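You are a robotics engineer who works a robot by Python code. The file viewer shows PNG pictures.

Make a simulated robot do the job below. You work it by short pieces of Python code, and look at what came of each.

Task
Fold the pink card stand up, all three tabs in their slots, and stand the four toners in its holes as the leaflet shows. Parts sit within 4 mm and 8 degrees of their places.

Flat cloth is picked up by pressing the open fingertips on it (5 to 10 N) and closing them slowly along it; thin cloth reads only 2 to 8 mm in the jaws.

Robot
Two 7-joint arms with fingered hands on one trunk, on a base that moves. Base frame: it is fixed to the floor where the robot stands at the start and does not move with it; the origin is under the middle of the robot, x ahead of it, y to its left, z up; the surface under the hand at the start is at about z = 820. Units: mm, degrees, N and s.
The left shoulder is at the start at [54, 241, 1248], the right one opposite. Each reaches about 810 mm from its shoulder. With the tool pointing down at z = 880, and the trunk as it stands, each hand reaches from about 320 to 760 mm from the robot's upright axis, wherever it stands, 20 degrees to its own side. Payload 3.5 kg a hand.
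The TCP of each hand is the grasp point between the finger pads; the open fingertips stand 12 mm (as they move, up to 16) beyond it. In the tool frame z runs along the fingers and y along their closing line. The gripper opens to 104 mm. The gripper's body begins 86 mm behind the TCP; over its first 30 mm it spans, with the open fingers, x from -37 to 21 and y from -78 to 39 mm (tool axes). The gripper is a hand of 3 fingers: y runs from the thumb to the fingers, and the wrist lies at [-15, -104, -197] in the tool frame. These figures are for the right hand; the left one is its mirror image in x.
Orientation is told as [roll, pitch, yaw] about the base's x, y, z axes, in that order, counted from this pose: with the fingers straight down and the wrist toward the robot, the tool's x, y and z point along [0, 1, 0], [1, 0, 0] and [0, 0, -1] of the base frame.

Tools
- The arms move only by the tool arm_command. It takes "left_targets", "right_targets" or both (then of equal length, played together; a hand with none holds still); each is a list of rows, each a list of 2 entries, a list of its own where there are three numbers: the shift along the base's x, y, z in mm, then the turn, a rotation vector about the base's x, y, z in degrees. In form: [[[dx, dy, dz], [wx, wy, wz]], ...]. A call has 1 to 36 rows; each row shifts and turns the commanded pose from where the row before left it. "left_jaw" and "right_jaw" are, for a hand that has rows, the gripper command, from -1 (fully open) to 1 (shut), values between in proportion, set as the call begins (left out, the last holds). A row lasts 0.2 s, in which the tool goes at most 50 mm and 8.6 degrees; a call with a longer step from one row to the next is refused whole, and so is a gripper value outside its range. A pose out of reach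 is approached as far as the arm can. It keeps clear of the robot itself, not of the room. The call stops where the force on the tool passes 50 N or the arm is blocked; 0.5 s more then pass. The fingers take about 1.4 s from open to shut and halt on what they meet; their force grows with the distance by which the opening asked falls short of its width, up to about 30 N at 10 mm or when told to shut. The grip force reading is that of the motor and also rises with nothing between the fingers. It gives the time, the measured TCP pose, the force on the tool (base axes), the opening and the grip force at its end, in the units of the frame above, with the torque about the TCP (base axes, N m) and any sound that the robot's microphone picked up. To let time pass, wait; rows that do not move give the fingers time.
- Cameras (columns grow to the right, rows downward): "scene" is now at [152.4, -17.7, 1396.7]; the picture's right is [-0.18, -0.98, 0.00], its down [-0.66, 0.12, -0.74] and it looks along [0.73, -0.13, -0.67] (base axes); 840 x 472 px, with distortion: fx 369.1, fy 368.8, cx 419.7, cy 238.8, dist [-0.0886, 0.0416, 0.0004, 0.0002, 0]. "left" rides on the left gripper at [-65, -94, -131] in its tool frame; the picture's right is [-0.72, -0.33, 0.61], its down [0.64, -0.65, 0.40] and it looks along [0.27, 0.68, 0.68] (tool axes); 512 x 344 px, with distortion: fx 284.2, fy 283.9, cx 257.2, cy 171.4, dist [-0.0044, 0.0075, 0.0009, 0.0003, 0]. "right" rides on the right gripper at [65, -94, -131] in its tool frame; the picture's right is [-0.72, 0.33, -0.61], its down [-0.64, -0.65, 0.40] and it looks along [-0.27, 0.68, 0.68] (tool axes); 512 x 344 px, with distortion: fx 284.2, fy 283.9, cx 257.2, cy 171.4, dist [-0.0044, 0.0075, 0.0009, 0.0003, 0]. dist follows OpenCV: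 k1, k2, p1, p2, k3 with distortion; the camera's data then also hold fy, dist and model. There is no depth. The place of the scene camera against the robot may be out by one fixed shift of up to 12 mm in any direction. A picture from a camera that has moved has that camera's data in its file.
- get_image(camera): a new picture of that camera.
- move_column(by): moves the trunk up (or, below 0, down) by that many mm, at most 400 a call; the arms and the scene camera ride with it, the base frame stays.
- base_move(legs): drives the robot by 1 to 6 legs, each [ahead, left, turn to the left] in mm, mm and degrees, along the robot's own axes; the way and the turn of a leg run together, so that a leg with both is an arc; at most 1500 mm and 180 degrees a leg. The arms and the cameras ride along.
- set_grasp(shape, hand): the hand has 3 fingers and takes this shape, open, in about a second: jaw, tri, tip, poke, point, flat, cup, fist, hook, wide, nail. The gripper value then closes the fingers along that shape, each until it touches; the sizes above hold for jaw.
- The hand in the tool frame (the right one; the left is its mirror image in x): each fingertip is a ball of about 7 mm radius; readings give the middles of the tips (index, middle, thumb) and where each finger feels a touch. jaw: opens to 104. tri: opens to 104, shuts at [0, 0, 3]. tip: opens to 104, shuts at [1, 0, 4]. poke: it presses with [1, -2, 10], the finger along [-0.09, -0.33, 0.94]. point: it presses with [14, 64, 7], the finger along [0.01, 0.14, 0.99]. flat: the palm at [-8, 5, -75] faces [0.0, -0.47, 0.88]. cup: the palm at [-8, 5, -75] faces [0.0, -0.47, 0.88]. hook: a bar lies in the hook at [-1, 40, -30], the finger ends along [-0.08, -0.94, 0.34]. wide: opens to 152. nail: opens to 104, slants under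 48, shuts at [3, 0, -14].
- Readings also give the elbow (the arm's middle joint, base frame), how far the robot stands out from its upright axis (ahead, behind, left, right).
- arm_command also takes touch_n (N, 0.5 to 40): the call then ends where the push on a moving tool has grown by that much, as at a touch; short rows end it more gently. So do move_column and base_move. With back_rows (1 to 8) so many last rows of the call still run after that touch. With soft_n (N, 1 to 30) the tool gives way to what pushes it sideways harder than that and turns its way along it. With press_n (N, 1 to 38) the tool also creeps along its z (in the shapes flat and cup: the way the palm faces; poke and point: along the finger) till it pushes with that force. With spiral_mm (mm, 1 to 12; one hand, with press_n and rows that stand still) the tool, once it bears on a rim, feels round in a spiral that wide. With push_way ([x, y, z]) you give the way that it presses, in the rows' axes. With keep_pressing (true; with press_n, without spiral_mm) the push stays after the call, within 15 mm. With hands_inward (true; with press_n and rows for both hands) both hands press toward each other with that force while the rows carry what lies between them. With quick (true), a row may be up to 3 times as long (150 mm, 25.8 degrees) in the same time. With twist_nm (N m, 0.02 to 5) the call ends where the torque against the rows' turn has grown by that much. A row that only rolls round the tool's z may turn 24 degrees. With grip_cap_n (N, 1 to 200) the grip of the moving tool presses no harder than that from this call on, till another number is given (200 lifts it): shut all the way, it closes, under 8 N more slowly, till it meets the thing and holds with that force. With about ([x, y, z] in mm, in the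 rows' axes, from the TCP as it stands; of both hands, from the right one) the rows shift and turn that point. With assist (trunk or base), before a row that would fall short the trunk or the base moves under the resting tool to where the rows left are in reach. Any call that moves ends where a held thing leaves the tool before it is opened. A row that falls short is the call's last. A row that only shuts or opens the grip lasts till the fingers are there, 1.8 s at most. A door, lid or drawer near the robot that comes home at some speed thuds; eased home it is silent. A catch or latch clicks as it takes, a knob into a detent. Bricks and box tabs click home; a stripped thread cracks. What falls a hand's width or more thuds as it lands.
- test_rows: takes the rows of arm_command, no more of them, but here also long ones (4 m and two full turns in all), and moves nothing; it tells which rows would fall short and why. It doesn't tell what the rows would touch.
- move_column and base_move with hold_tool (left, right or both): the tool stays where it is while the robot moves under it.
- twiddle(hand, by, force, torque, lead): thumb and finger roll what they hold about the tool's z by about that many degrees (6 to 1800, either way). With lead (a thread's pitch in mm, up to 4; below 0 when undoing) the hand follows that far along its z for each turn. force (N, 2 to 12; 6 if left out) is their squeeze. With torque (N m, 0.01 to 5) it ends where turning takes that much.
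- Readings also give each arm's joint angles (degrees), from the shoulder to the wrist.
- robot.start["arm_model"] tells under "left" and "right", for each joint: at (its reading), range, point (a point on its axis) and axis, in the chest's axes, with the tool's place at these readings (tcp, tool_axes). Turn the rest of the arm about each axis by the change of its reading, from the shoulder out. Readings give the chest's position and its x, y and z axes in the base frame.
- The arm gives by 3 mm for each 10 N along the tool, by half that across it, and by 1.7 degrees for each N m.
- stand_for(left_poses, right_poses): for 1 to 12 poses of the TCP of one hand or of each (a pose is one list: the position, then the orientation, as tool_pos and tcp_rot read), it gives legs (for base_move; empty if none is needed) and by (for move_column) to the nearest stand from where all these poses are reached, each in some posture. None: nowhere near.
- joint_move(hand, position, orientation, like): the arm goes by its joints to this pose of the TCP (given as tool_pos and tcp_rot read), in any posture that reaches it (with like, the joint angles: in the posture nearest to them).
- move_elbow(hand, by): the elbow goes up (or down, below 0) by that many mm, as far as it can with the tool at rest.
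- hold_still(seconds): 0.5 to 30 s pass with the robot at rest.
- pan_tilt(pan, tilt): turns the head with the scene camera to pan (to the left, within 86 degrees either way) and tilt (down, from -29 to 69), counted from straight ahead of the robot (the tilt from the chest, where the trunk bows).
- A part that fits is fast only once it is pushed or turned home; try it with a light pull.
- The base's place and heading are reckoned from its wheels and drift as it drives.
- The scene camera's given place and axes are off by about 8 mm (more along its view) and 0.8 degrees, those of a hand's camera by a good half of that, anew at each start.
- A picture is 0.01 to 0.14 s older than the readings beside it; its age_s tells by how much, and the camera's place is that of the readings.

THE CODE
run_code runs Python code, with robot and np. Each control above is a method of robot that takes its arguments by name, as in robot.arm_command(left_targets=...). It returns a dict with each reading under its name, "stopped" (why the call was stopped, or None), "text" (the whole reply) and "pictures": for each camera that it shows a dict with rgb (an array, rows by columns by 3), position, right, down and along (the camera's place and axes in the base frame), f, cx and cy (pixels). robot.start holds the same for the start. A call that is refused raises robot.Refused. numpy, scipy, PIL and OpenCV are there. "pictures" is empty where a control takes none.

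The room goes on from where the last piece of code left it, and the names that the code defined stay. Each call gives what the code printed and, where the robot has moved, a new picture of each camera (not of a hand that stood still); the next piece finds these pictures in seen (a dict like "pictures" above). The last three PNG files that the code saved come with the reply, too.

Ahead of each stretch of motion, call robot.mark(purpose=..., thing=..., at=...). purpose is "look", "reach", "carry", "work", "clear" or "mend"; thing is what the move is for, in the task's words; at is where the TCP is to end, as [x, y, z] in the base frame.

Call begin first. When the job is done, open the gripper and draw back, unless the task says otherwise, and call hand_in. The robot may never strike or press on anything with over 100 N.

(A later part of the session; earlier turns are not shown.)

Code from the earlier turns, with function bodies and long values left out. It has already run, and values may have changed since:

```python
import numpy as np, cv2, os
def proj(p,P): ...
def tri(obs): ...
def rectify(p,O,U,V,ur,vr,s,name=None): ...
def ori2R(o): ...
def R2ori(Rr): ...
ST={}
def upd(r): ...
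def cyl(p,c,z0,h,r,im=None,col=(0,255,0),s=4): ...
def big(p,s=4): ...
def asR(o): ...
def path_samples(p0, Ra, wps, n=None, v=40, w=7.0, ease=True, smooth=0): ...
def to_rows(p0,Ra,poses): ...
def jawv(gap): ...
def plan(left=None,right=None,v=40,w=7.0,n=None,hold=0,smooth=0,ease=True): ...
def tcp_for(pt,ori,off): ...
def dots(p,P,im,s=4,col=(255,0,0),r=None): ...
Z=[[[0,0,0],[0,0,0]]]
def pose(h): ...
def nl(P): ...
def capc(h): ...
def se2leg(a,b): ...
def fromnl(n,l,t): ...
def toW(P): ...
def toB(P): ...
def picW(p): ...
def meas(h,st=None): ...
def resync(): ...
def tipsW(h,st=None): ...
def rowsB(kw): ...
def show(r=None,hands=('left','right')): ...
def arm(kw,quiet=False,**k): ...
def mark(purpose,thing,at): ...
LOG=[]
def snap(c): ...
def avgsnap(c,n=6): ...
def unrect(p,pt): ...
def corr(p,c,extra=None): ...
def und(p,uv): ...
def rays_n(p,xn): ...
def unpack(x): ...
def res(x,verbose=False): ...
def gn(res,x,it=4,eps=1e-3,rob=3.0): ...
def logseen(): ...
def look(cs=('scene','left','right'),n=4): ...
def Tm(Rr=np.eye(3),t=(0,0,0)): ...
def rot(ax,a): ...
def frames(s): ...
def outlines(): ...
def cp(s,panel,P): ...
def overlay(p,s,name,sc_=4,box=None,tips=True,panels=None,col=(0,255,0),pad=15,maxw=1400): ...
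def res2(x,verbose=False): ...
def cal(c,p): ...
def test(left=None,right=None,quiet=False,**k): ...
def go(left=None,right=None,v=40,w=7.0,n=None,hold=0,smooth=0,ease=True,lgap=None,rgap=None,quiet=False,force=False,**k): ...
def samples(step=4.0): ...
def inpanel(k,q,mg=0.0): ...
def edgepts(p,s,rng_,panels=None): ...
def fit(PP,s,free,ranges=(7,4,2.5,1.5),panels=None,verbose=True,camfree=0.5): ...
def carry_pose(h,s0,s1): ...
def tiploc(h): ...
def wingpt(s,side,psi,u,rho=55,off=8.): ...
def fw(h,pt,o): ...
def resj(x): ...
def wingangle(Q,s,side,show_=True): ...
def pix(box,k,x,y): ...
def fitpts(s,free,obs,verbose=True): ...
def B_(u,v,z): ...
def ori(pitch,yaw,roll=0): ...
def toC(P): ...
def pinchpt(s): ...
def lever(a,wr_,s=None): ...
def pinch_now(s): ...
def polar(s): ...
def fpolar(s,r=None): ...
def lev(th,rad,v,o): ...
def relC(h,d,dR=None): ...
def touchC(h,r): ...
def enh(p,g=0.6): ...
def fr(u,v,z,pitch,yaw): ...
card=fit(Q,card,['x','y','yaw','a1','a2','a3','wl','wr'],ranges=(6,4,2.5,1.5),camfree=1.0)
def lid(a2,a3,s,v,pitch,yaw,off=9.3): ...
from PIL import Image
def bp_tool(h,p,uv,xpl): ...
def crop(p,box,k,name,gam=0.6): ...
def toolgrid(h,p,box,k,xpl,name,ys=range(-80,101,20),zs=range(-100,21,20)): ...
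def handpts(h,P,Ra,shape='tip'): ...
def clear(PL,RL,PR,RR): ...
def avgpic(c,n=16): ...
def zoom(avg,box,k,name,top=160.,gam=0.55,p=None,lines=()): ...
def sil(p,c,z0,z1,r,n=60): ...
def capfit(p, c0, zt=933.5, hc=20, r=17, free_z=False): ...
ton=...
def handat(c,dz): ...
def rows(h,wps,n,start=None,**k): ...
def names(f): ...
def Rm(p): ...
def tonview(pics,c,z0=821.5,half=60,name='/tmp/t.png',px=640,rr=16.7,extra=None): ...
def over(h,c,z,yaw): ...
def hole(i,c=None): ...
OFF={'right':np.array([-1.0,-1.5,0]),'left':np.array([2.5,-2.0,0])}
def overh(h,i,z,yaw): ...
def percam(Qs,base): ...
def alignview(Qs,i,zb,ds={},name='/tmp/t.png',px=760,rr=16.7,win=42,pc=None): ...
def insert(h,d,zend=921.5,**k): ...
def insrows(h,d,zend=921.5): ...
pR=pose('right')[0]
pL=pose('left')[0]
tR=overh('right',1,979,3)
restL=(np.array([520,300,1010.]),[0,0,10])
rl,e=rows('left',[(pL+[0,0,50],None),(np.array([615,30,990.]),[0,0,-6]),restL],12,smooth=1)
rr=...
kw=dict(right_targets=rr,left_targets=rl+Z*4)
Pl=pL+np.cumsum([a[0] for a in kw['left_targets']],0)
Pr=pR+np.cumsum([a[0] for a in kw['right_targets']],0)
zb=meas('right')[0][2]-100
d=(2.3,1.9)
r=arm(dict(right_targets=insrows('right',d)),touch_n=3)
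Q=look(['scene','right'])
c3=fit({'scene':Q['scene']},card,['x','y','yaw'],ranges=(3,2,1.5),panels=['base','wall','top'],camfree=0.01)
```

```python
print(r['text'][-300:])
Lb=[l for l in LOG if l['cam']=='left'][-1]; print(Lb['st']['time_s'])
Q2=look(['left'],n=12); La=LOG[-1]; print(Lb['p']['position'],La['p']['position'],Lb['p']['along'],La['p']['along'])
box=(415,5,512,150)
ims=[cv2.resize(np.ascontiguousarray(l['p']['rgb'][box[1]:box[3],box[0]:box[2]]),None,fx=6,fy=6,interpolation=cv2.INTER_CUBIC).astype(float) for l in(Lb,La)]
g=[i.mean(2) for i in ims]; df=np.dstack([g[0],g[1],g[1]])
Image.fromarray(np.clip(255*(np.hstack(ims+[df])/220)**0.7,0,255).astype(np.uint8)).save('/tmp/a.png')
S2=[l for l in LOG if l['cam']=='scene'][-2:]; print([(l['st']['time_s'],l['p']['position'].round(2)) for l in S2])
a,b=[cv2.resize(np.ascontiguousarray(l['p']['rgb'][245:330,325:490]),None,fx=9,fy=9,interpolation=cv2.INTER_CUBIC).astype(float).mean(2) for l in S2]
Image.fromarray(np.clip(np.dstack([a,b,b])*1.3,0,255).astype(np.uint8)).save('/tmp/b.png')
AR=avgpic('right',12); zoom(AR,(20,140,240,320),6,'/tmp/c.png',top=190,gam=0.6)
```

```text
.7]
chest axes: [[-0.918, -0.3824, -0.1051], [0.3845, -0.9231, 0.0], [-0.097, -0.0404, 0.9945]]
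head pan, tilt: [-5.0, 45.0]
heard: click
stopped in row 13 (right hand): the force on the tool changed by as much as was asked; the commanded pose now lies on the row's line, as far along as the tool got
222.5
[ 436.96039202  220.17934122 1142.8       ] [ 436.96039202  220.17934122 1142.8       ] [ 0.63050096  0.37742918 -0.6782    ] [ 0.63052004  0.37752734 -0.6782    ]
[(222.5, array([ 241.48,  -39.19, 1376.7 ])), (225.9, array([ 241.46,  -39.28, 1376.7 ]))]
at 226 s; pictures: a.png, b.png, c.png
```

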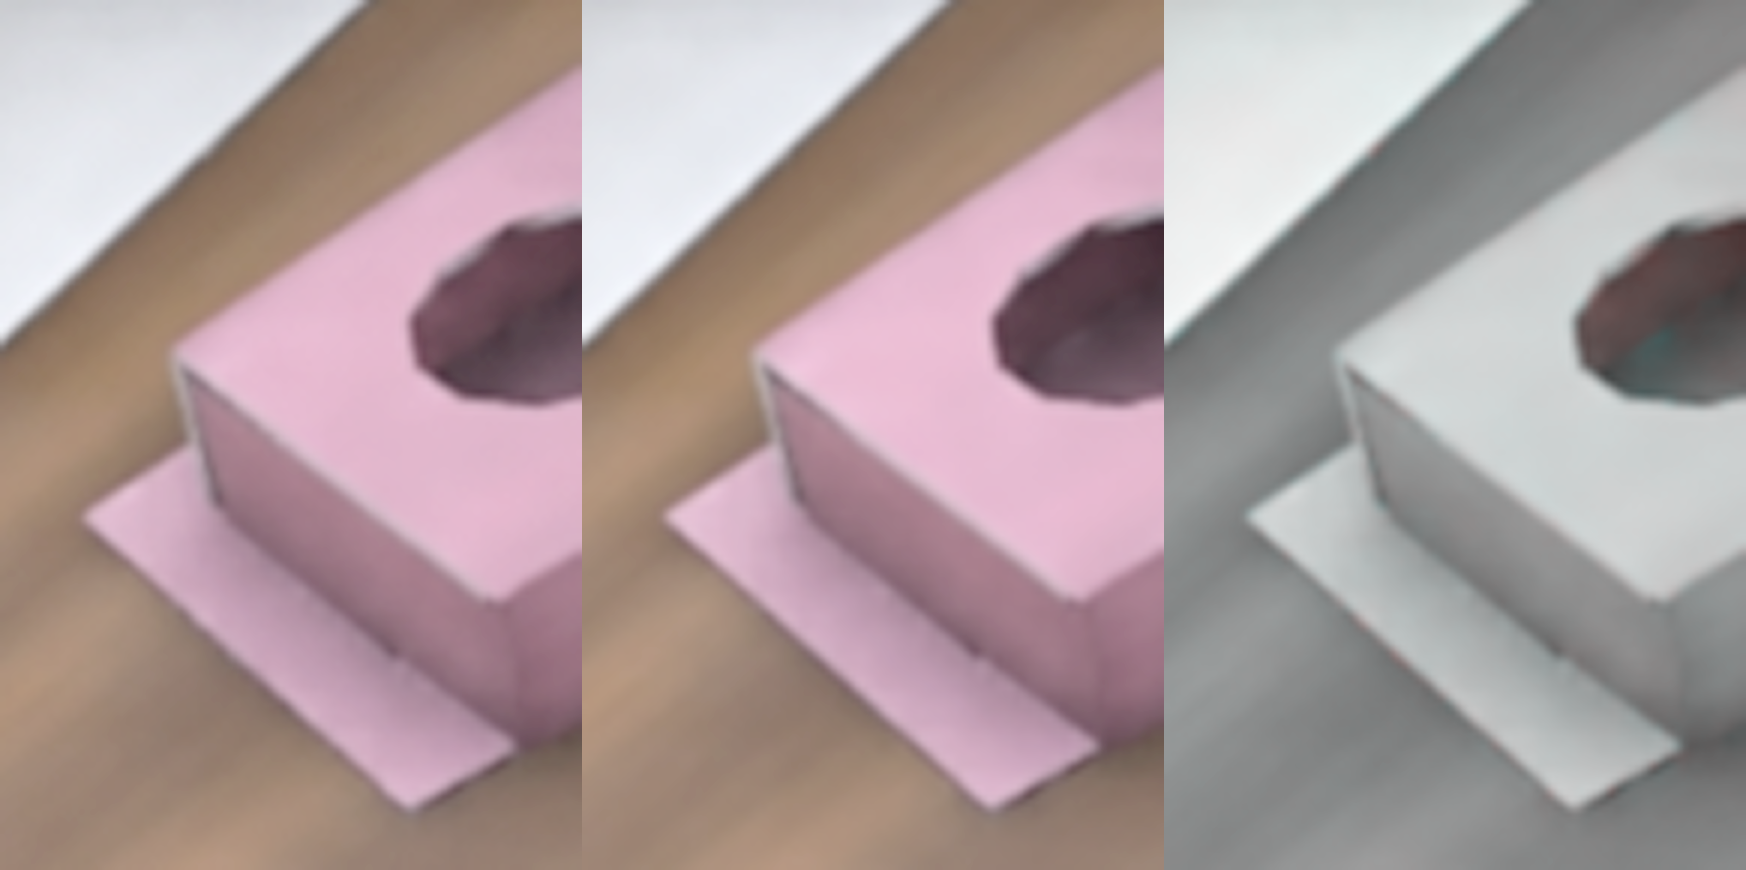

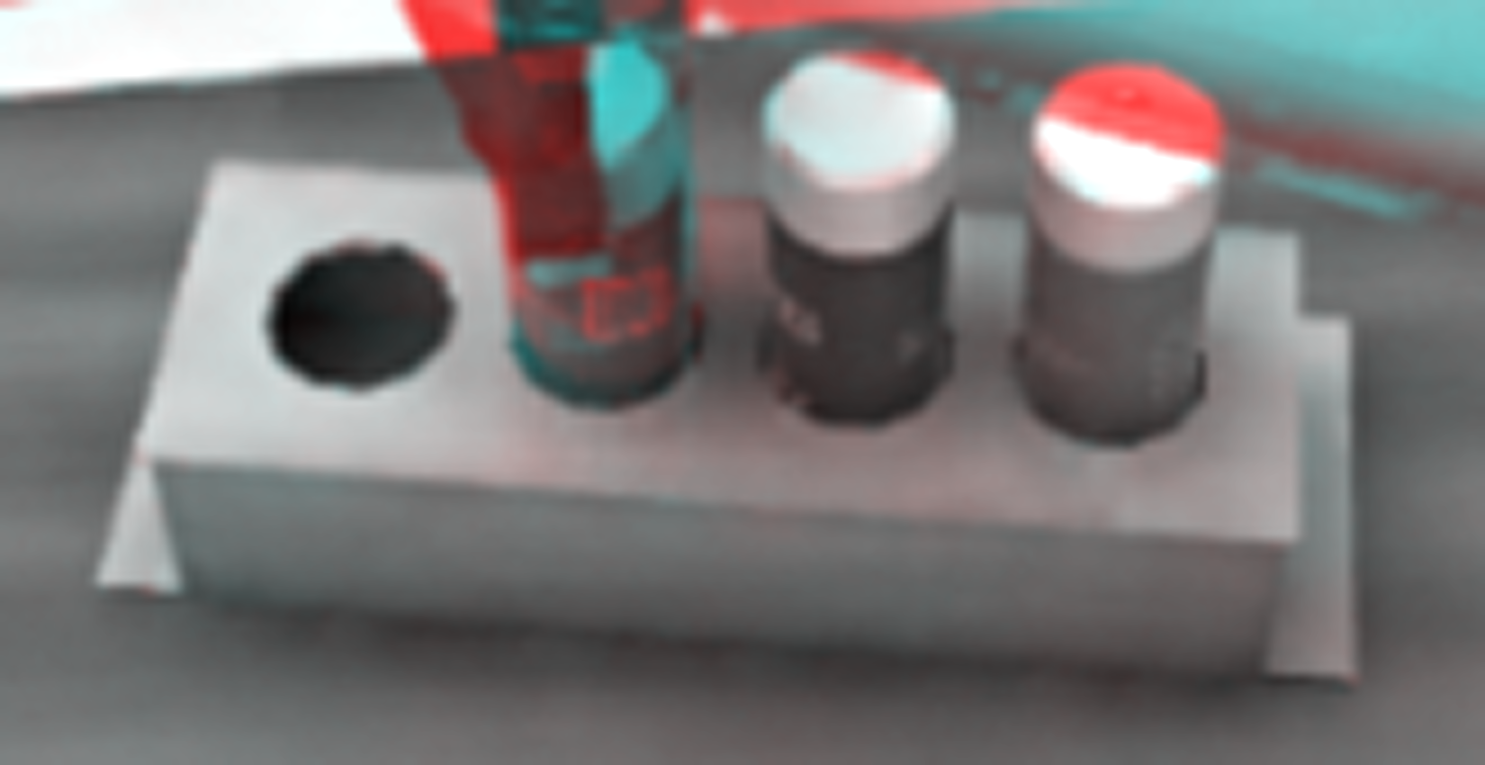

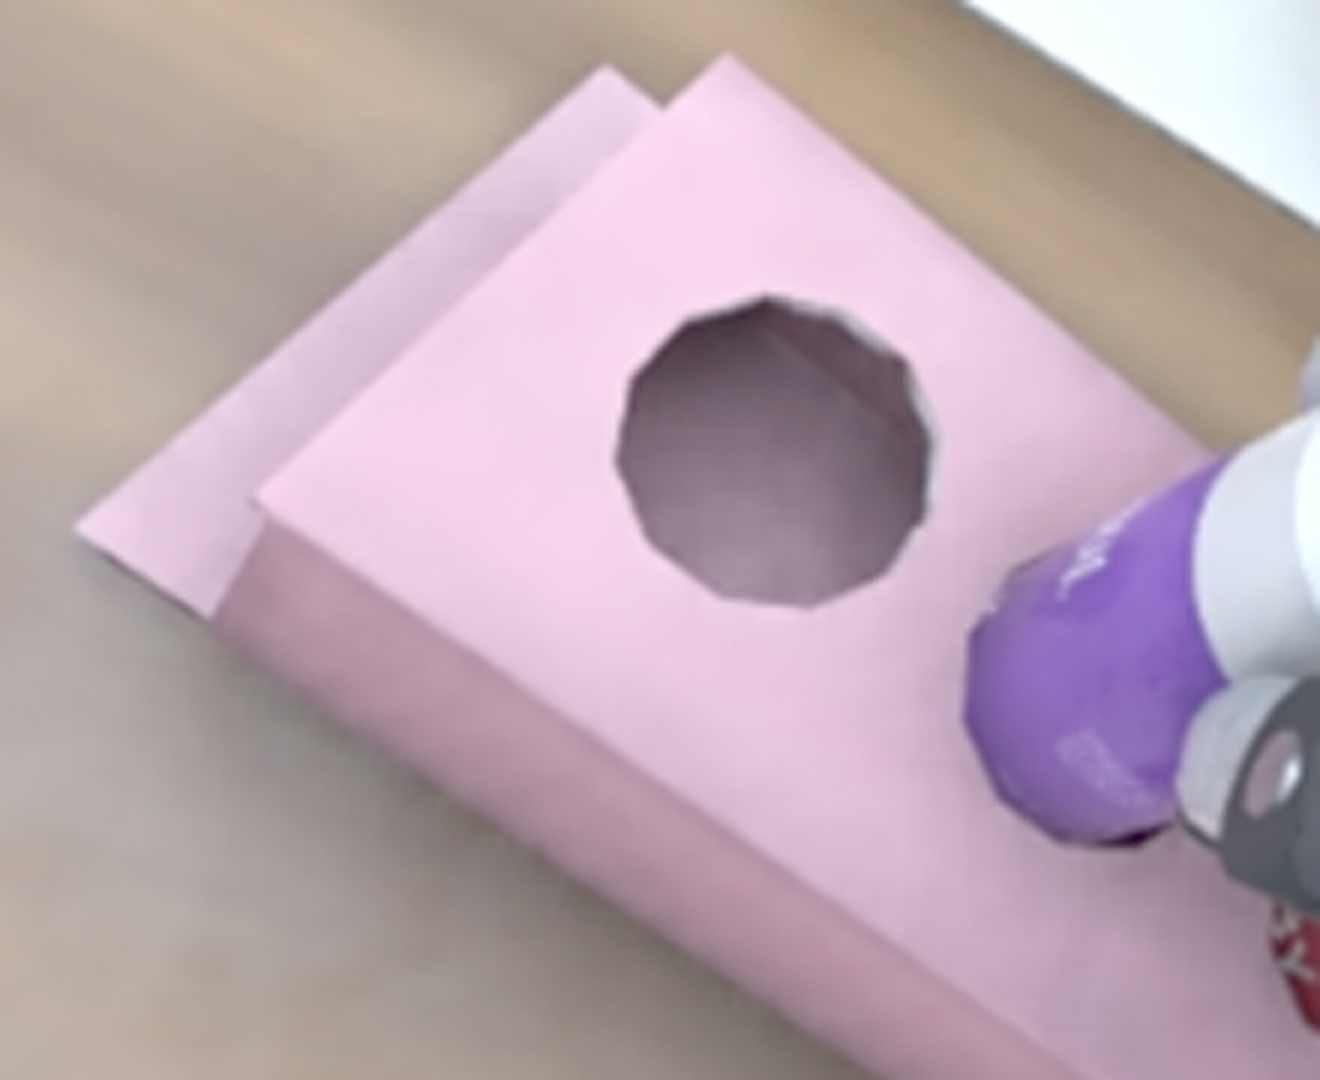

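```python
resync(); pR=pose('right')[0]; pL=pose('left')[0]
ton['blue']=np.array([645,-343.0])
tR=over('right',ton['blue'],962,-3); PP=B_(60,94,46); tL=(np.array([PP[0],PP[1],890.]),[0,0,2])
rr,e=rows('right',[(pR+[0,0,48],None),(np.array([638,-30,978.]),[0,0,2]),(np.array([642,-250,975.]),[0,0,-2]),tR],13,smooth=1,start=(pR+[0,0,-1.5],pose('right')[1]))
rl,e=rows('left',[(np.array([620,180,960.]),[0,0,4]),(tL[0]+[-3,8,25],tL[1]),tL],9,smooth=1)
kw=dict(right_targets=[[[0,0,-1.5],[0,0,0]]]+Z*2+rr,left_targets=Z*7+rl)
print(robot.test_rows(**rowsB(kw))['text'][:40])
Pl=pL+np.cumsum([a[0] for a in kw['left_targets']],0); Pr=pR+np.cumsum([a[0] for a in kw['right_targets']],0)
print(np.c_[Pl,Pr].round())
mark('reach','blue toner (right); top of the card stand (left)',tR[0])
r=arm(dict(kw,right_jaw=jawv(58),left_jaw=1),grip_cap_n=25)
Q=look()
tonview([Q['scene'],Q['right']],ton['blue'],name='/tmp/t2.png')
overlay(Q['left'],card,'/tmp/o_left.png'); print(toC(tipsW('left')))
```

```text
every row is in reach
left fingertips at
[[ 517.  300. 1012.  637.   49.  924.]
 [ 517.  300. 1012.  637.   49.  924.]
 [ 517.  300. 1012.  637.   49.  924.]
 [ 517.  300. 1012.  637.   47.  946.]
 [ 517.  300. 1012.  637.   34.  967.]
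 [ 517.  300. 1012.  638.    5.  976.]
 [ 517.  300. 1012.  638.  -32.  977.]
 [ 531.  284. 1005.  639.  -68.  977.]
 [ 550.  262.  996.  639. -105.  977.]
 [ 571.  238.  985.  640. -142.  976.]
 [ 592.  213.  974.  641. -178.  976.]
 [ 611.  189.  962.  641. -215.  975.]
 [ 629.  165.  947.  642. -252.  974.]
 [ 643.  142.  927.  643. -288.  970.]
 [ 652.  125.  907.  644. -319.  965.]
 [ 656.  117.  890.  645. -341.  962.]]
t 229.6 stopped: None
left pos [656.5 118.7 889.8] rot [ 0.3 -0.   2.1] F [-0.17 -0.88  1.  ] T [ 0.    0.01 -0.02] gap 0.1 grip 25.5 
   tipsW [[659.8, 113.4, 885.3], [658.1, 129.0, 886.9], [654.8, 120.6, 889.0]] q [83.1, 19.9, -98.2, 79.7, 44.9, -56.6, 67.3]
right pos [ 647.  -340.8  963.5] rot [ 0.1  0.  -2.8] F [ 0.88 -0.17  0.1 ] T [ 0.01 -0.    0.  ] gap 57.6 grip 0.0 
   tipsW [[683.3, -336.2, 959.3], [682.6, -352.9, 960.0], [609.8, -339.2, 960.2]] q [58.1, 74.2, -60.1, 114.6, 47.1, -66.5, 59.7]
/tmp/o_left.png box (248, 0, 512, 344) scale 3.198
[[ 63.7  90.6  61.2]
 [ 62.3 106.2  62.8]
 [ 58.8  97.9  64.9]]
at 230 s; pictures: scene, right, left, t2.png, o_left.png
```

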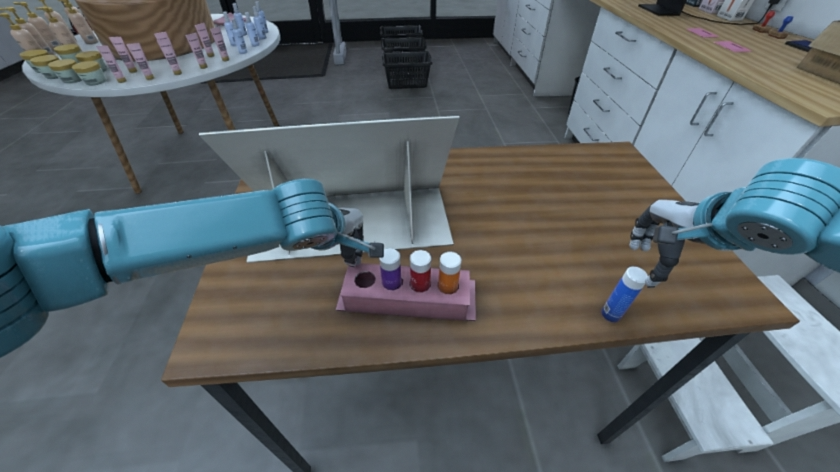

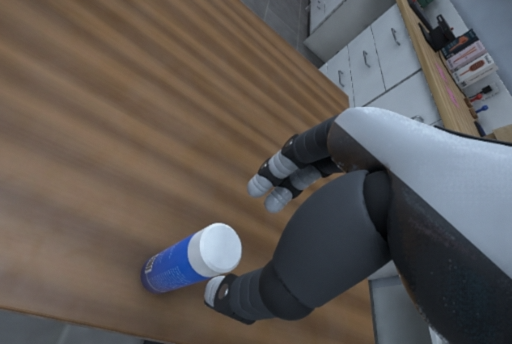

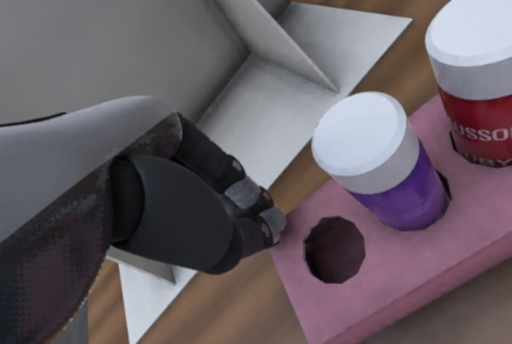

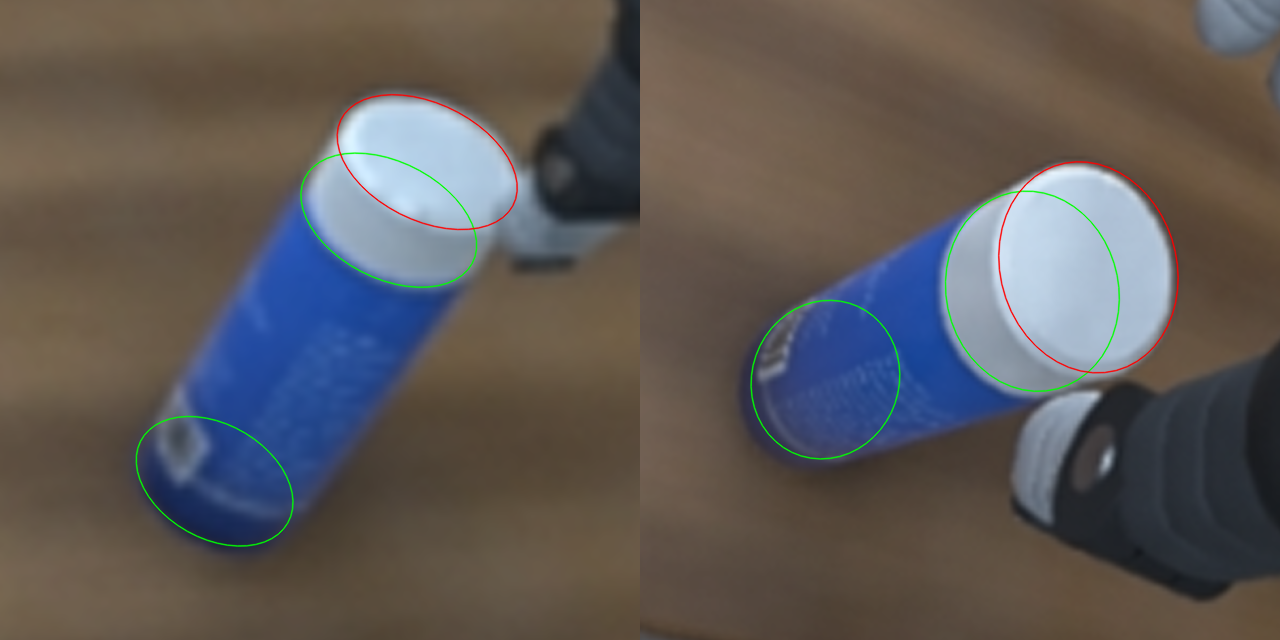

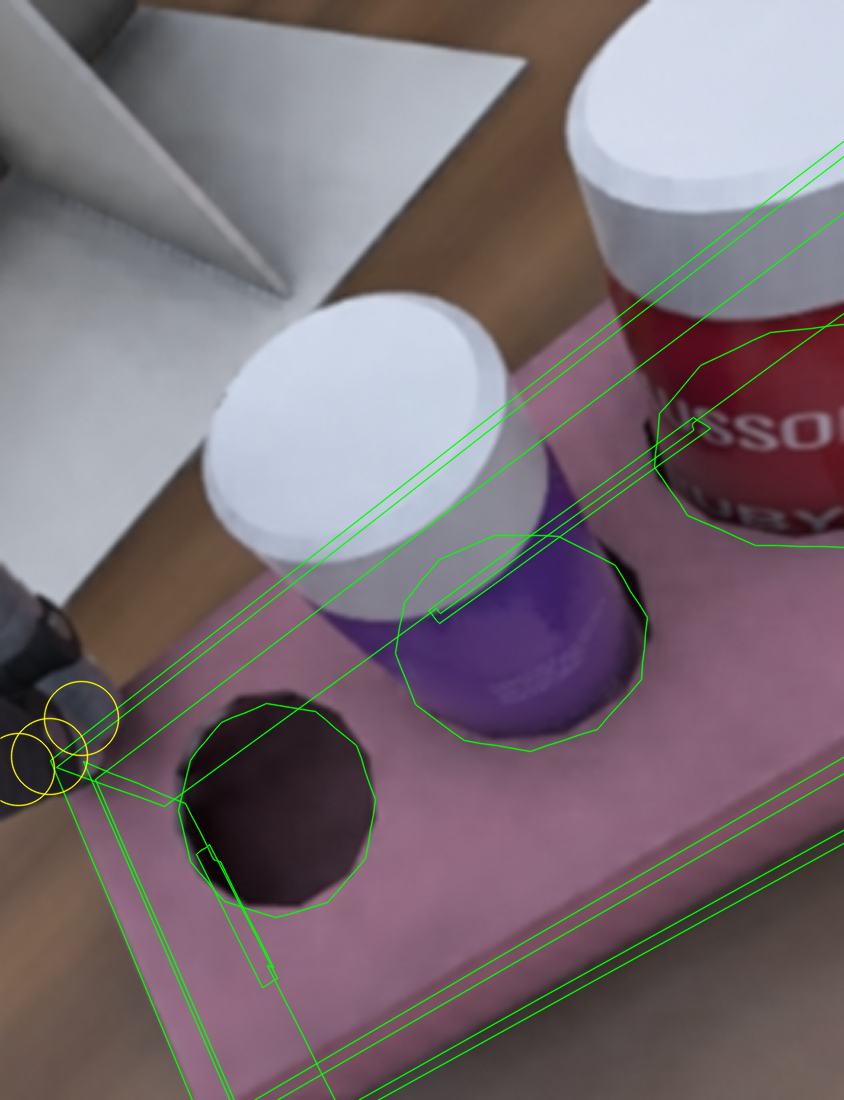

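```python
ton['blue']=np.array([644.4,-342.6]); resync()
Qb=Q
tR=over('right',ton['blue'],922.5,-3)
rr,e=rows('right',[tR],8,ease=False)
rl=[[[-0.3,-1.4,-1.8],[0,0,0]]]*3+[[[0,0,-1.7],[0,0,0]]]*10
mark('work','pink card stand: press the tabs home',meas('left')[0]+[-1,-4,-10])
r=arm(dict(left_targets=rl,right_targets=rr+Z*5),touch_n=22)
Q=look()
print(toC(tipsW('left')))
a,b=[cv2.resize(np.ascontiguousarray(q['scene']['rgb'][240:330,325:490]),None,fx=9,fy=9,interpolation=cv2.INTER_CUBIC).astype(float).mean(2) for q in (Qb,Q)]
Image.fromarray(np.clip(np.dstack([a,b,b])*1.3,0,255).astype(np.uint8)).save('/tmp/b.png'); print(Qb['scene']['position'],Q['scene']['position'])
tonview([Q['scene'],Q['right']],ton['blue'],name='/tmp/t2.png')
```

```text
t 233.0 stopped: None
left pos [659.5 114.5 880.1] rot [-0.1 -0.6  1.9] F [-2.93  4.34 20.4 ] T [-0.03  0.02  0.05] gap 0.1 grip 25.6 
   tipsW [[659.7, 108.8, 877.1], [661.1, 124.7, 877.1], [657.7, 116.3, 879.3]] q [81.3, 18.9, -98.1, 77.8, 43.0, -55.0, 67.6]
right pos [ 645.3 -340.4  922.3] rot [ 0.1  0.  -2.9] F [-0.11 -0.59  0.5 ] T [-0.   -0.01  0.02] gap 57.6 grip 0.1 
   tipsW [[681.7, -335.8, 918.1], [681.0, -352.5, 918.8], [608.2, -338.7, 919.0]] q [55.7, 72.8, -65.1, 112.2, 41.3, -61.3, 63.6]
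[[ 63.4  86.   53. ]
 [ 65.2 101.9  53. ]
 [ 61.6  93.6  55.2]]
[ 250.78272627  -44.94734096 1370.87102355] [ 248.80560511  -45.17349623 1371.47612391]
at 233 s; pictures: scene, right, left, b.png, t2.png
```

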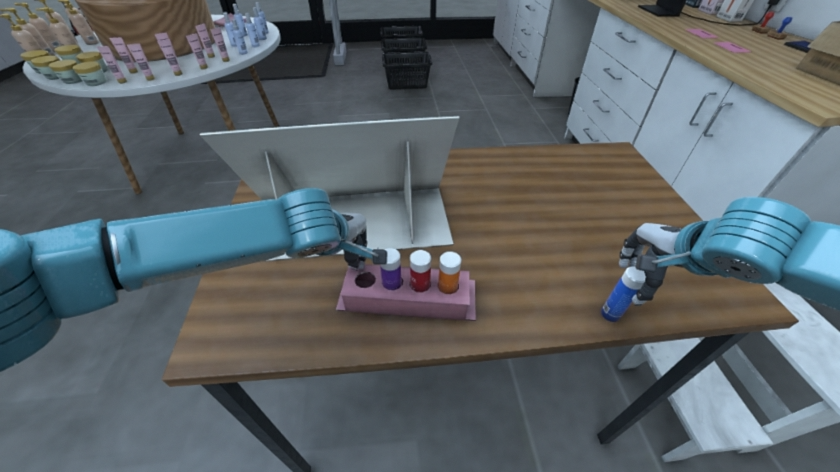

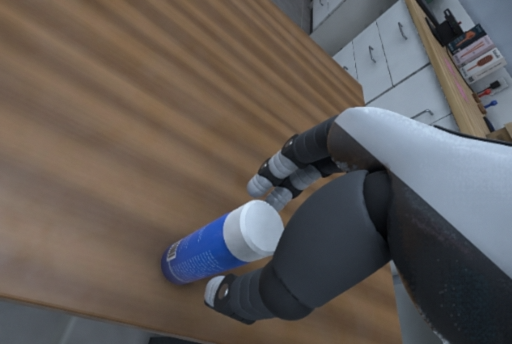

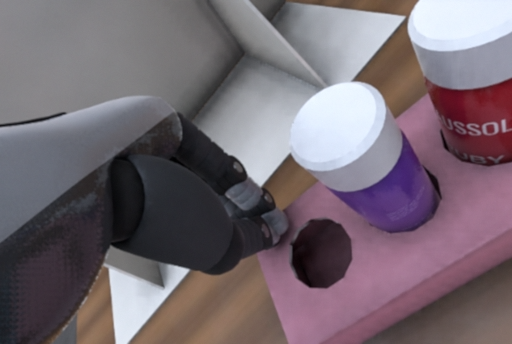

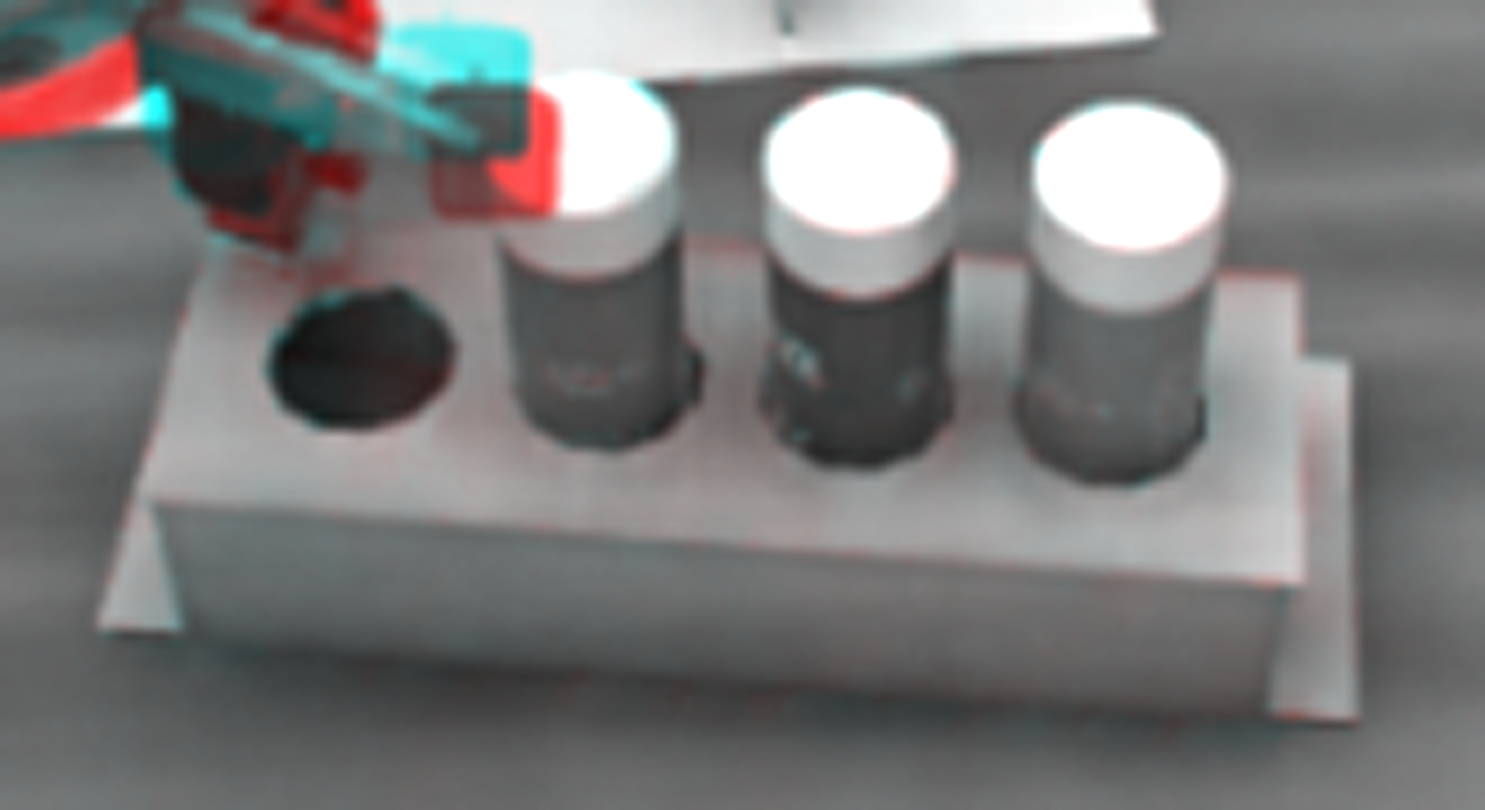

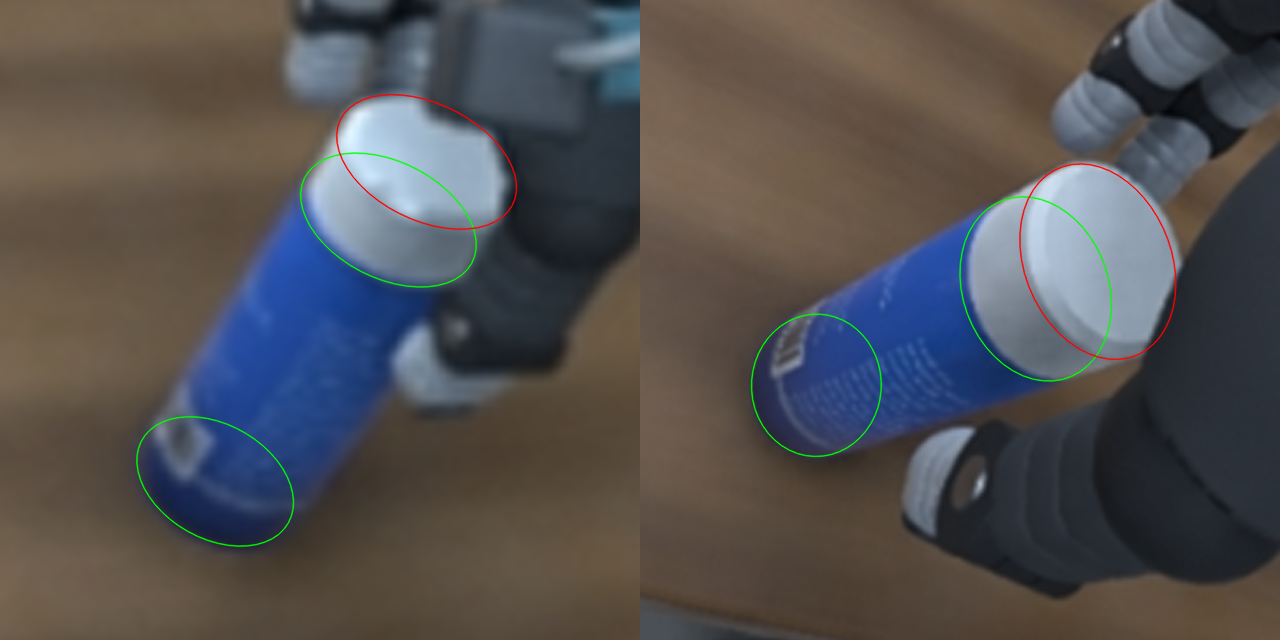

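```python
mark('reach','blue toner',meas('right')[0])
r=arm(dict(right_targets=Z,right_jaw=1),grip_cap_n=12)
print(ST['right_fingertips'],capc('right'),r['right_touch'])
assert all(t is not None for t in r['right_touch']) and ST['right_finger_gap']>20
zg=meas('right')[0][2]
resync(); pR=pose('right')[0]; pL=pose('left')[0]
OFF['right']=np.array([-2.0,-1.5,0])
tR=overh('right',0,zg+57.5,3); restL=(np.array([520,300,1022.]),[0,0,10])
rl,e=rows('left',[(pL+[0,0,45],None),(np.array([625,180,965.]),[0,0,4]),restL],11,smooth=1)
rr,e=rows('right',[(pR+[0,0,60],None),(np.array([642,-250,1045.]),[0,0,-2]),(np.array([638,-120,1062.]),[0,0,0]),(np.array([635,56,1062.]),[0,0,3]),(tR[0]+[0,0,70],tR[1]),tR],19,smooth=1)
kw=dict(right_targets=rr,left_targets=rl+Z*8)
tt=robot.test_rows(**rowsB(kw))['text']; print(tt[:40]); assert 'every row' in tt
Pl=pL+np.cumsum([a[0] for a in kw['left_targets']],0); Pr=pR+np.cumsum([a[0] for a in kw['right_targets']],0)
print(np.c_[Pl,Pr].round())
mark('carry','blue toner to its hole',tR[0])
r=arm(kw)
print(ST['right_fingertips'],capc('right'))
Q=look(); c3=fit({'scene':Q['scene']},card,['x','y','yaw'],ranges=(3,2,1.5),panels=['base','wall','top'],camfree=0.01)
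card.update(x=c3['x'],y=c3['y'],yaw=c3['yaw'])
zb=meas('right')[0][2]-(zg-821.5)
pc=alignview({c:Q[c] for c in('scene','right')},0,zb)
```

```text
t 235.0 stopped: None
right pos [ 645.2 -340.5  922.4] rot [ 0.1  0.  -2.8] F [ 0.06  0.08 -0.02] T [ 0.02 -0.   -0.02] gap 25.4 grip 8.3 
   tipsW [[664.5, -336.7, 919.0], [663.8, -351.8, 918.6], [621.1, -339.6, 919.1]] q [55.7, 72.8, -65.0, 112.3, 41.3, -61.3, 63.6]
   touchW [[659.9, -336.3, 918.5], [658.1, -351.3, 917.9], [625.4, -342.2, 919.3]]
[[4.7, 19.1, 3.4], [-10.4, 19.1, 3.8], [-0.3, -24.1, 3.3]] (array([-2.8, -1.9]), 22.3) [[4.9, 14.5, 3.9], [-10.2, 13.4, 4.5], [-2.7, -19.7, 3.1]]
every row is in reach
left fingertips at
[[ 659.  115.  900.  645. -340.  944.]
 [ 656.  121.  922.  645. -336.  971.]
 [ 647.  139.  940.  644. -319.  995.]
 [ 634.  162.  954.  644. -294. 1014.]
 [ 620.  184.  966.  643. -267. 1032.]
 [ 602.  206.  977.  642. -238. 1044.]
 [ 584.  227.  987.  641. -206. 1051.]
 [ 565.  248.  997.  640. -174. 1055.]
 [ 547.  269. 1007.  639. -141. 1059.]
 [ 531.  288. 1016.  638. -109. 1061.]
 [ 520.  300. 1022.  637.  -76. 1062.]
 [ 520.  300. 1022.  637.  -43. 1062.]
 [ 520.  300. 1022.  636.  -11. 1062.]
 [ 520.  300. 1022.  636.   22. 1062.]
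 [ 520.  300. 1022.  635.   54. 1060.]
 [ 520.  300. 1022.  634.   81. 1049.]
 [ 520.  300. 1022.  634.   93. 1026.]
 [ 520.  300. 1022.  634.   96.  999.]
 [ 520.  300. 1022.  634.   96.  980.]]
t 239.9 stopped: None
left pos [ 516.9  298.3 1009.7] rot [0.1 0.4 9.7] F [ 0.2  -0.55 -0.2 ] T [-0.   -0.02  0.02] gap 0.1 grip 24.7 
   tipsW [[518.4, 291.9, 1006.1], [517.1, 308.6, 1006.7], [515.2, 299.9, 1008.9]] q [96.4, 64.3, -95.6, 120.6, 55.4, -66.0, 62.9]
right pos [631.9  96.1 980.7] rot [-0.   0.3  2.6] F [-0.23 -0.16 -1.  ] T [-0.01 -0.01  0.  ] gap 26.6 grip 12.3 
   tipsW [[649.9, 102.8, 976.8], [650.0, 85.7, 976.2], [607.0, 96.3, 977.9]] q [78.0, -1.0, -75.5, 74.3, 32.3, -91.1, 77.2]
   touchW [[644.8, 101.2, 976.6], [644.9, 87.4, 977.1], [612.7, 94.6, 977.4]]
[[5.9, 18.3, 3.8], [-11.2, 17.7, 4.4], [1.3, -24.8, 2.9]] (array([-1.9, -2.7]), 22.4)
{'x': 598.2, 'y': 20.8, 'yaw': 1.6, 'a1': 90, 'a2': 88.5, 'a3': 90, 'wl': 90, 'wr': 90, 'z': 0, 'pitch': 0, 'roll': 0} n {'scene': 116} med 0.15 ex [[0.0, 0.0, 0.0]]
scene hole [632.   93.5 870. ] px/mm 9.0 azim 20
right hole [630.6  95.9 870. ] px/mm 9.0 azim -33
at 240 s; pictures: scene, right, left, t.png
```

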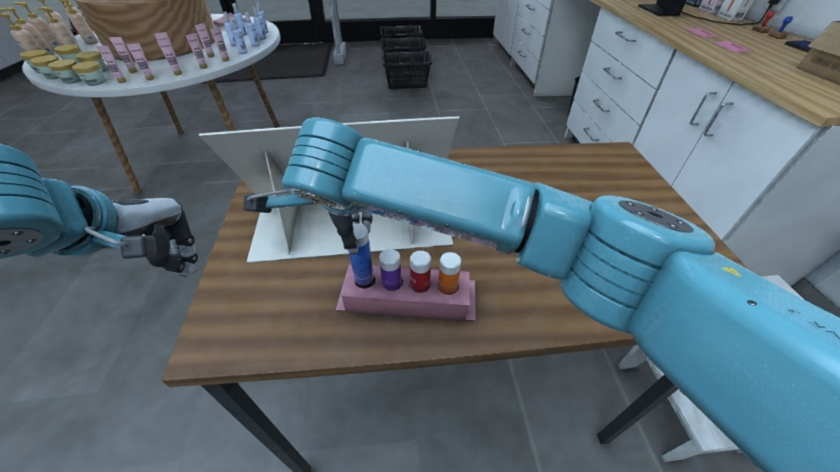

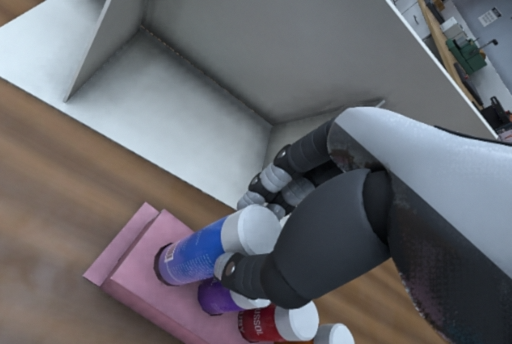

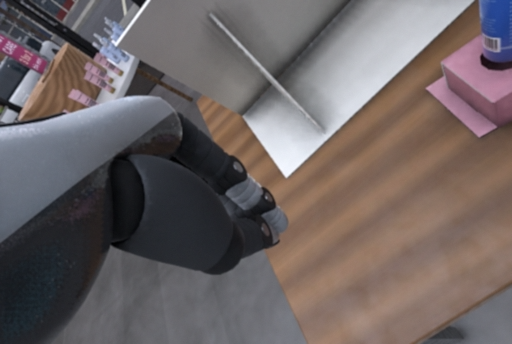

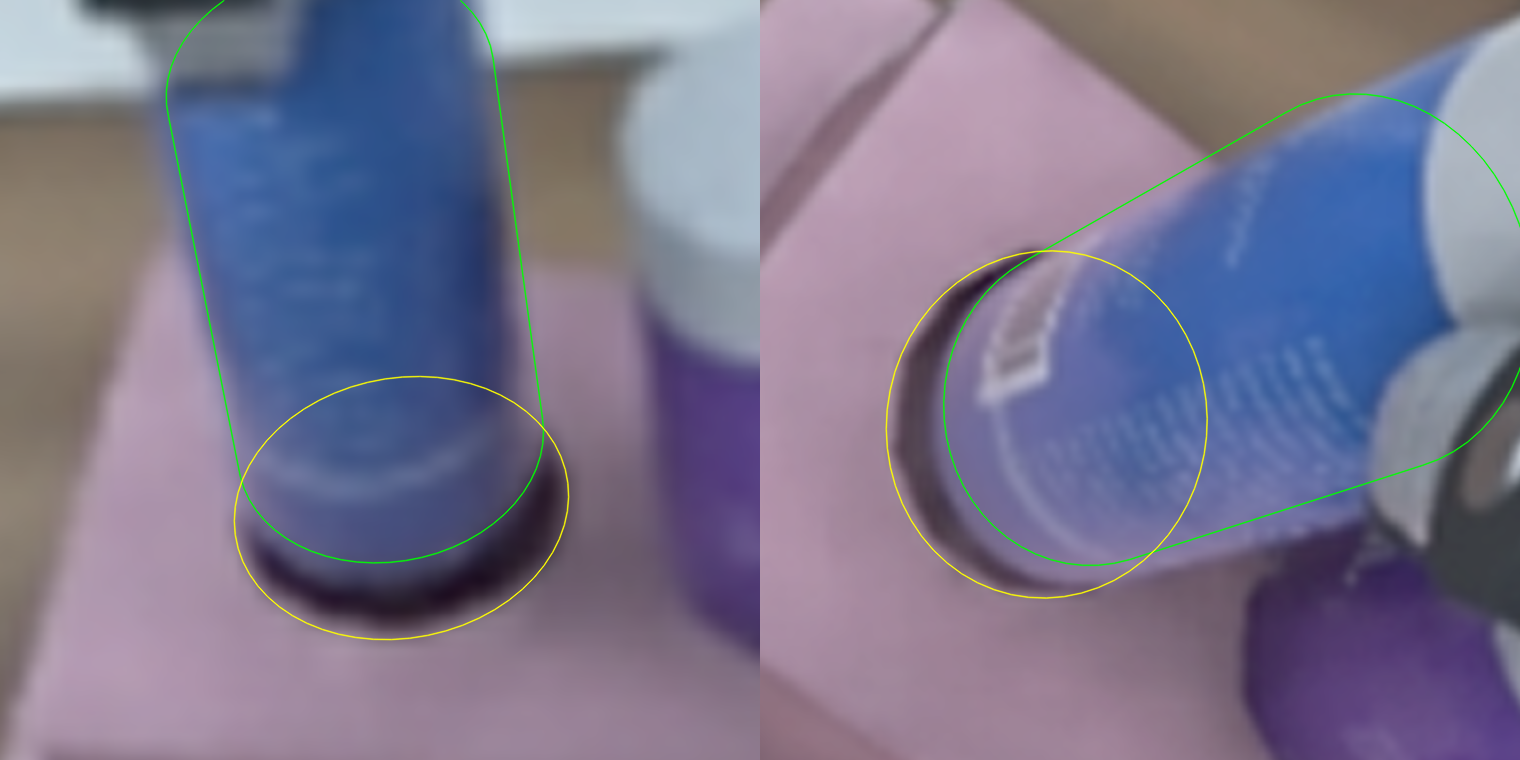

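```python
d=(3.6,0.5)
mark('carry','blue toner into its hole',meas('right')[0]*[1,1,0]+[d[0],d[1],925])
r=arm(dict(right_targets=insrows('right',d,922.3)),touch_n=3)
Q=look(); c3=fit({'scene':Q['scene']},card,['x','y','yaw'],ranges=(3,2,1.5),panels=['base','wall','top'],camfree=0.01)
tonview([Q['scene'],Q['right']],hole(0,c3)[:2],z0=824.1,name='/tmp/t1.png',px=700)
```

```text
t 243.3 stopped: stopped in row 13 (right hand): the force on the tool changed by as much as was asked; the commanded pose now lies on the row's line, as far along as the tool got
right pos [633.6  96.6 923.1] rot [-0.   0.3  2.6] F [ 0.39 -0.08  0.9 ] T [-0.01  0.01 -0.02] gap 27.3 grip 12.3 
   tipsW [[651.6, 103.3, 919.2], [651.8, 86.2, 918.6], [610.2, 96.2, 920.4]] q [73.6, -1.8, -79.3, 69.3, 29.1, -84.1, 78.7]
   touchW [[647.6, 101.9, 918.9], [647.8, 87.3, 919.2], [614.9, 95.3, 921.6]]
  | stopped in row 13 (right hand): the force on the tool changed by as much as was asked; the commanded pose now lies on the row's line, as far along as the tool got
{'x': 598.2, 'y': 20.7, 'yaw': 1.7, 'a1': 90, 'a2': 88.5, 'a3': 90, 'wl': 90, 'wr': 90, 'z': 0, 'pitch': 0, 'roll': 0} n {'scene': 106} med 0.11 ex [[-0.0, 0.0, 0.0]]
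at 243 s; pictures: scene, right, t1.png
```

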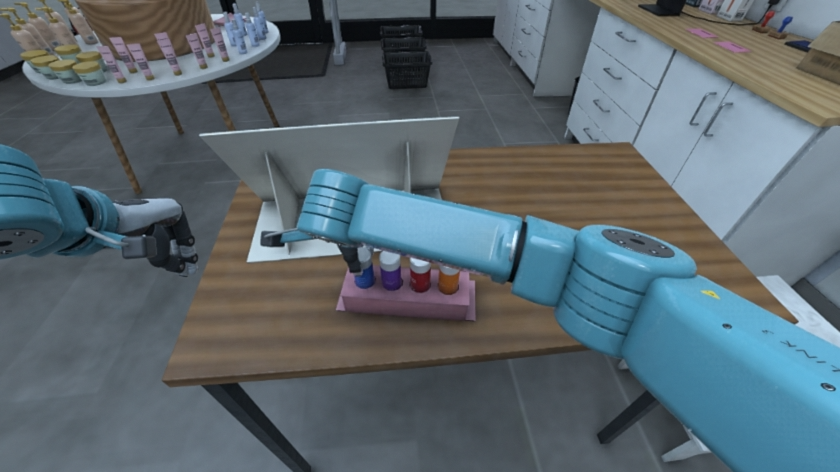

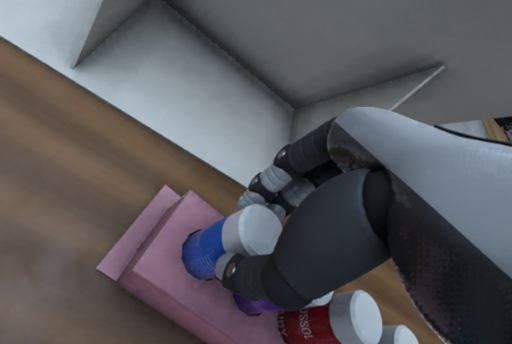

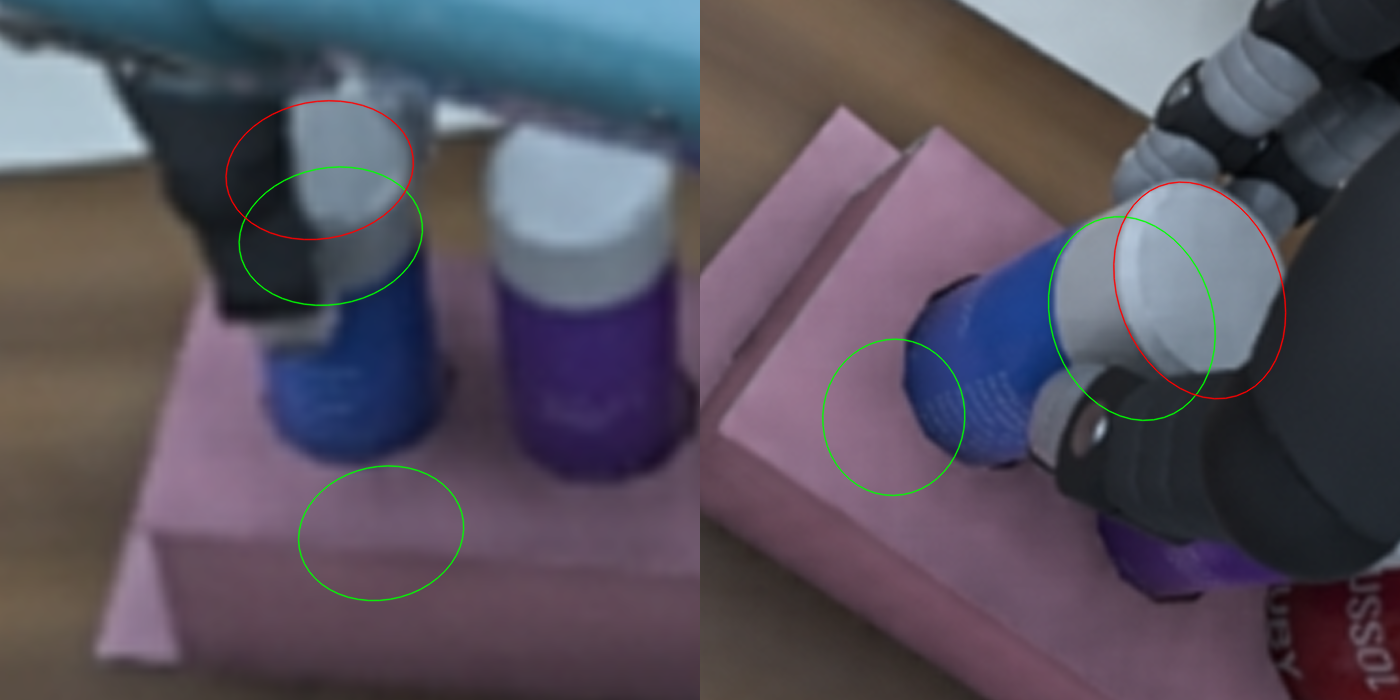

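```python
resync(); pR=pose('right')[0]
restR=(np.array([560,-250,1000.]),[0,0,5])
rr,e=rows('right',[(pR+[0,0,50],None),(np.array([618,10,990.]),[0,0,3]),restR],13,smooth=1)
kw=dict(right_targets=Z*3+rr,left_targets=Z*16)
tt=robot.test_rows(**rowsB(kw))['text']; print(tt[:40]); assert 'every row' in tt
mark('clear','hands clear of the stand and toners',restR[0])
r=arm(dict(kw,right_jaw=-1,left_jaw=-1),grip_cap_n=200)
Q=look(n=8); c3=fit(Q,card,['x','y','yaw','a1','a2'],ranges=(3,2,1.5),panels=['base','wall','top'])
def withton(p,name,box):
    k=min(1500/(box[2]-box[0]),1050/(box[3]-box[1])); im=crop(p,box,k,None,0.75)
    cs=fit({'c':p},dict(c3),['x','y'],ranges=(3,2,1.5),panels=['top','base'],verbose=False,camfree=0.01)
    t_=np.linspace(0,2*np.pi,50)
    for i in range(4):
        H=hole(i,cs)
        for z,rr_,col in((824.1+92,16.3,(0,255,0)),(824.1+110,16.3,(255,0,0))):
            q=(proj(p,np.stack([H[0]+rr_*np.cos(t_),H[1]+rr_*np.sin(t_),np.full(50,z)],1))-np.array(box[:2])+0.5)*k-0.5
            cv2.polylines(im,[(q*16).round().astype(np.int32)],True,col,1,cv2.LINE_AA,4)
    Image.fromarray(im).save(name)
withton(Q['scene'],'/tmp/a.png',(325,235,490,330))
withton(Q['right'],'/tmp/b.png',(0,0,200,200))
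crop(Q['left'],(400,0,512,150),6,'/tmp/c.png',0.75);
```

```text
every row is in reach
left fingertips at
t 251.8 stopped: None
left pos [ 516.8  298.3 1009.7] rot [0.1 0.4 9.8] F [-0.14  0.33  0.2 ] T [-0.01 -0.01  0.02] gap 99.3 grip 0.1 
   tipsW [[575.9, 301.9, 1005.6], [573.0, 319.0, 1004.8], [457.4, 288.1, 1007.4]] q [96.3, 64.3, -95.6, 120.6, 55.3, -65.9, 62.9]
right pos [ 562.5 -249.8 1001.5] rot [ 0.3 -0.2  5.2] F [-0.43 -0.63 -0.4 ] T [ 0.01 -0.01  0.02] gap 98.0 grip 0.1 
   tipsW [[617.4, -239.1, 996.9], [622.3, -255.0, 998.0], [503.0, -255.2, 999.0]] q [64.8, 71.2, -63.8, 136.4, 45.9, -80.9, 70.6]
{'x': 599.4, 'y': 21.5, 'yaw': 1.7, 'a1': 89.2, 'a2': 91.3, 'a3': 90, 'wl': 90, 'wr': 90, 'z': 0, 'pitch': 0, 'roll': 0} n {'scene': 118, 'left': 56, 'right': 69} med 0.12 ex [[-0.2, -0.5, 0.1], [1.3, 0.0, 0.0], [0.1, 0.7, 0.1]]
at 252 s; pictures: scene, right, left, a.png, b.png, c.png
```

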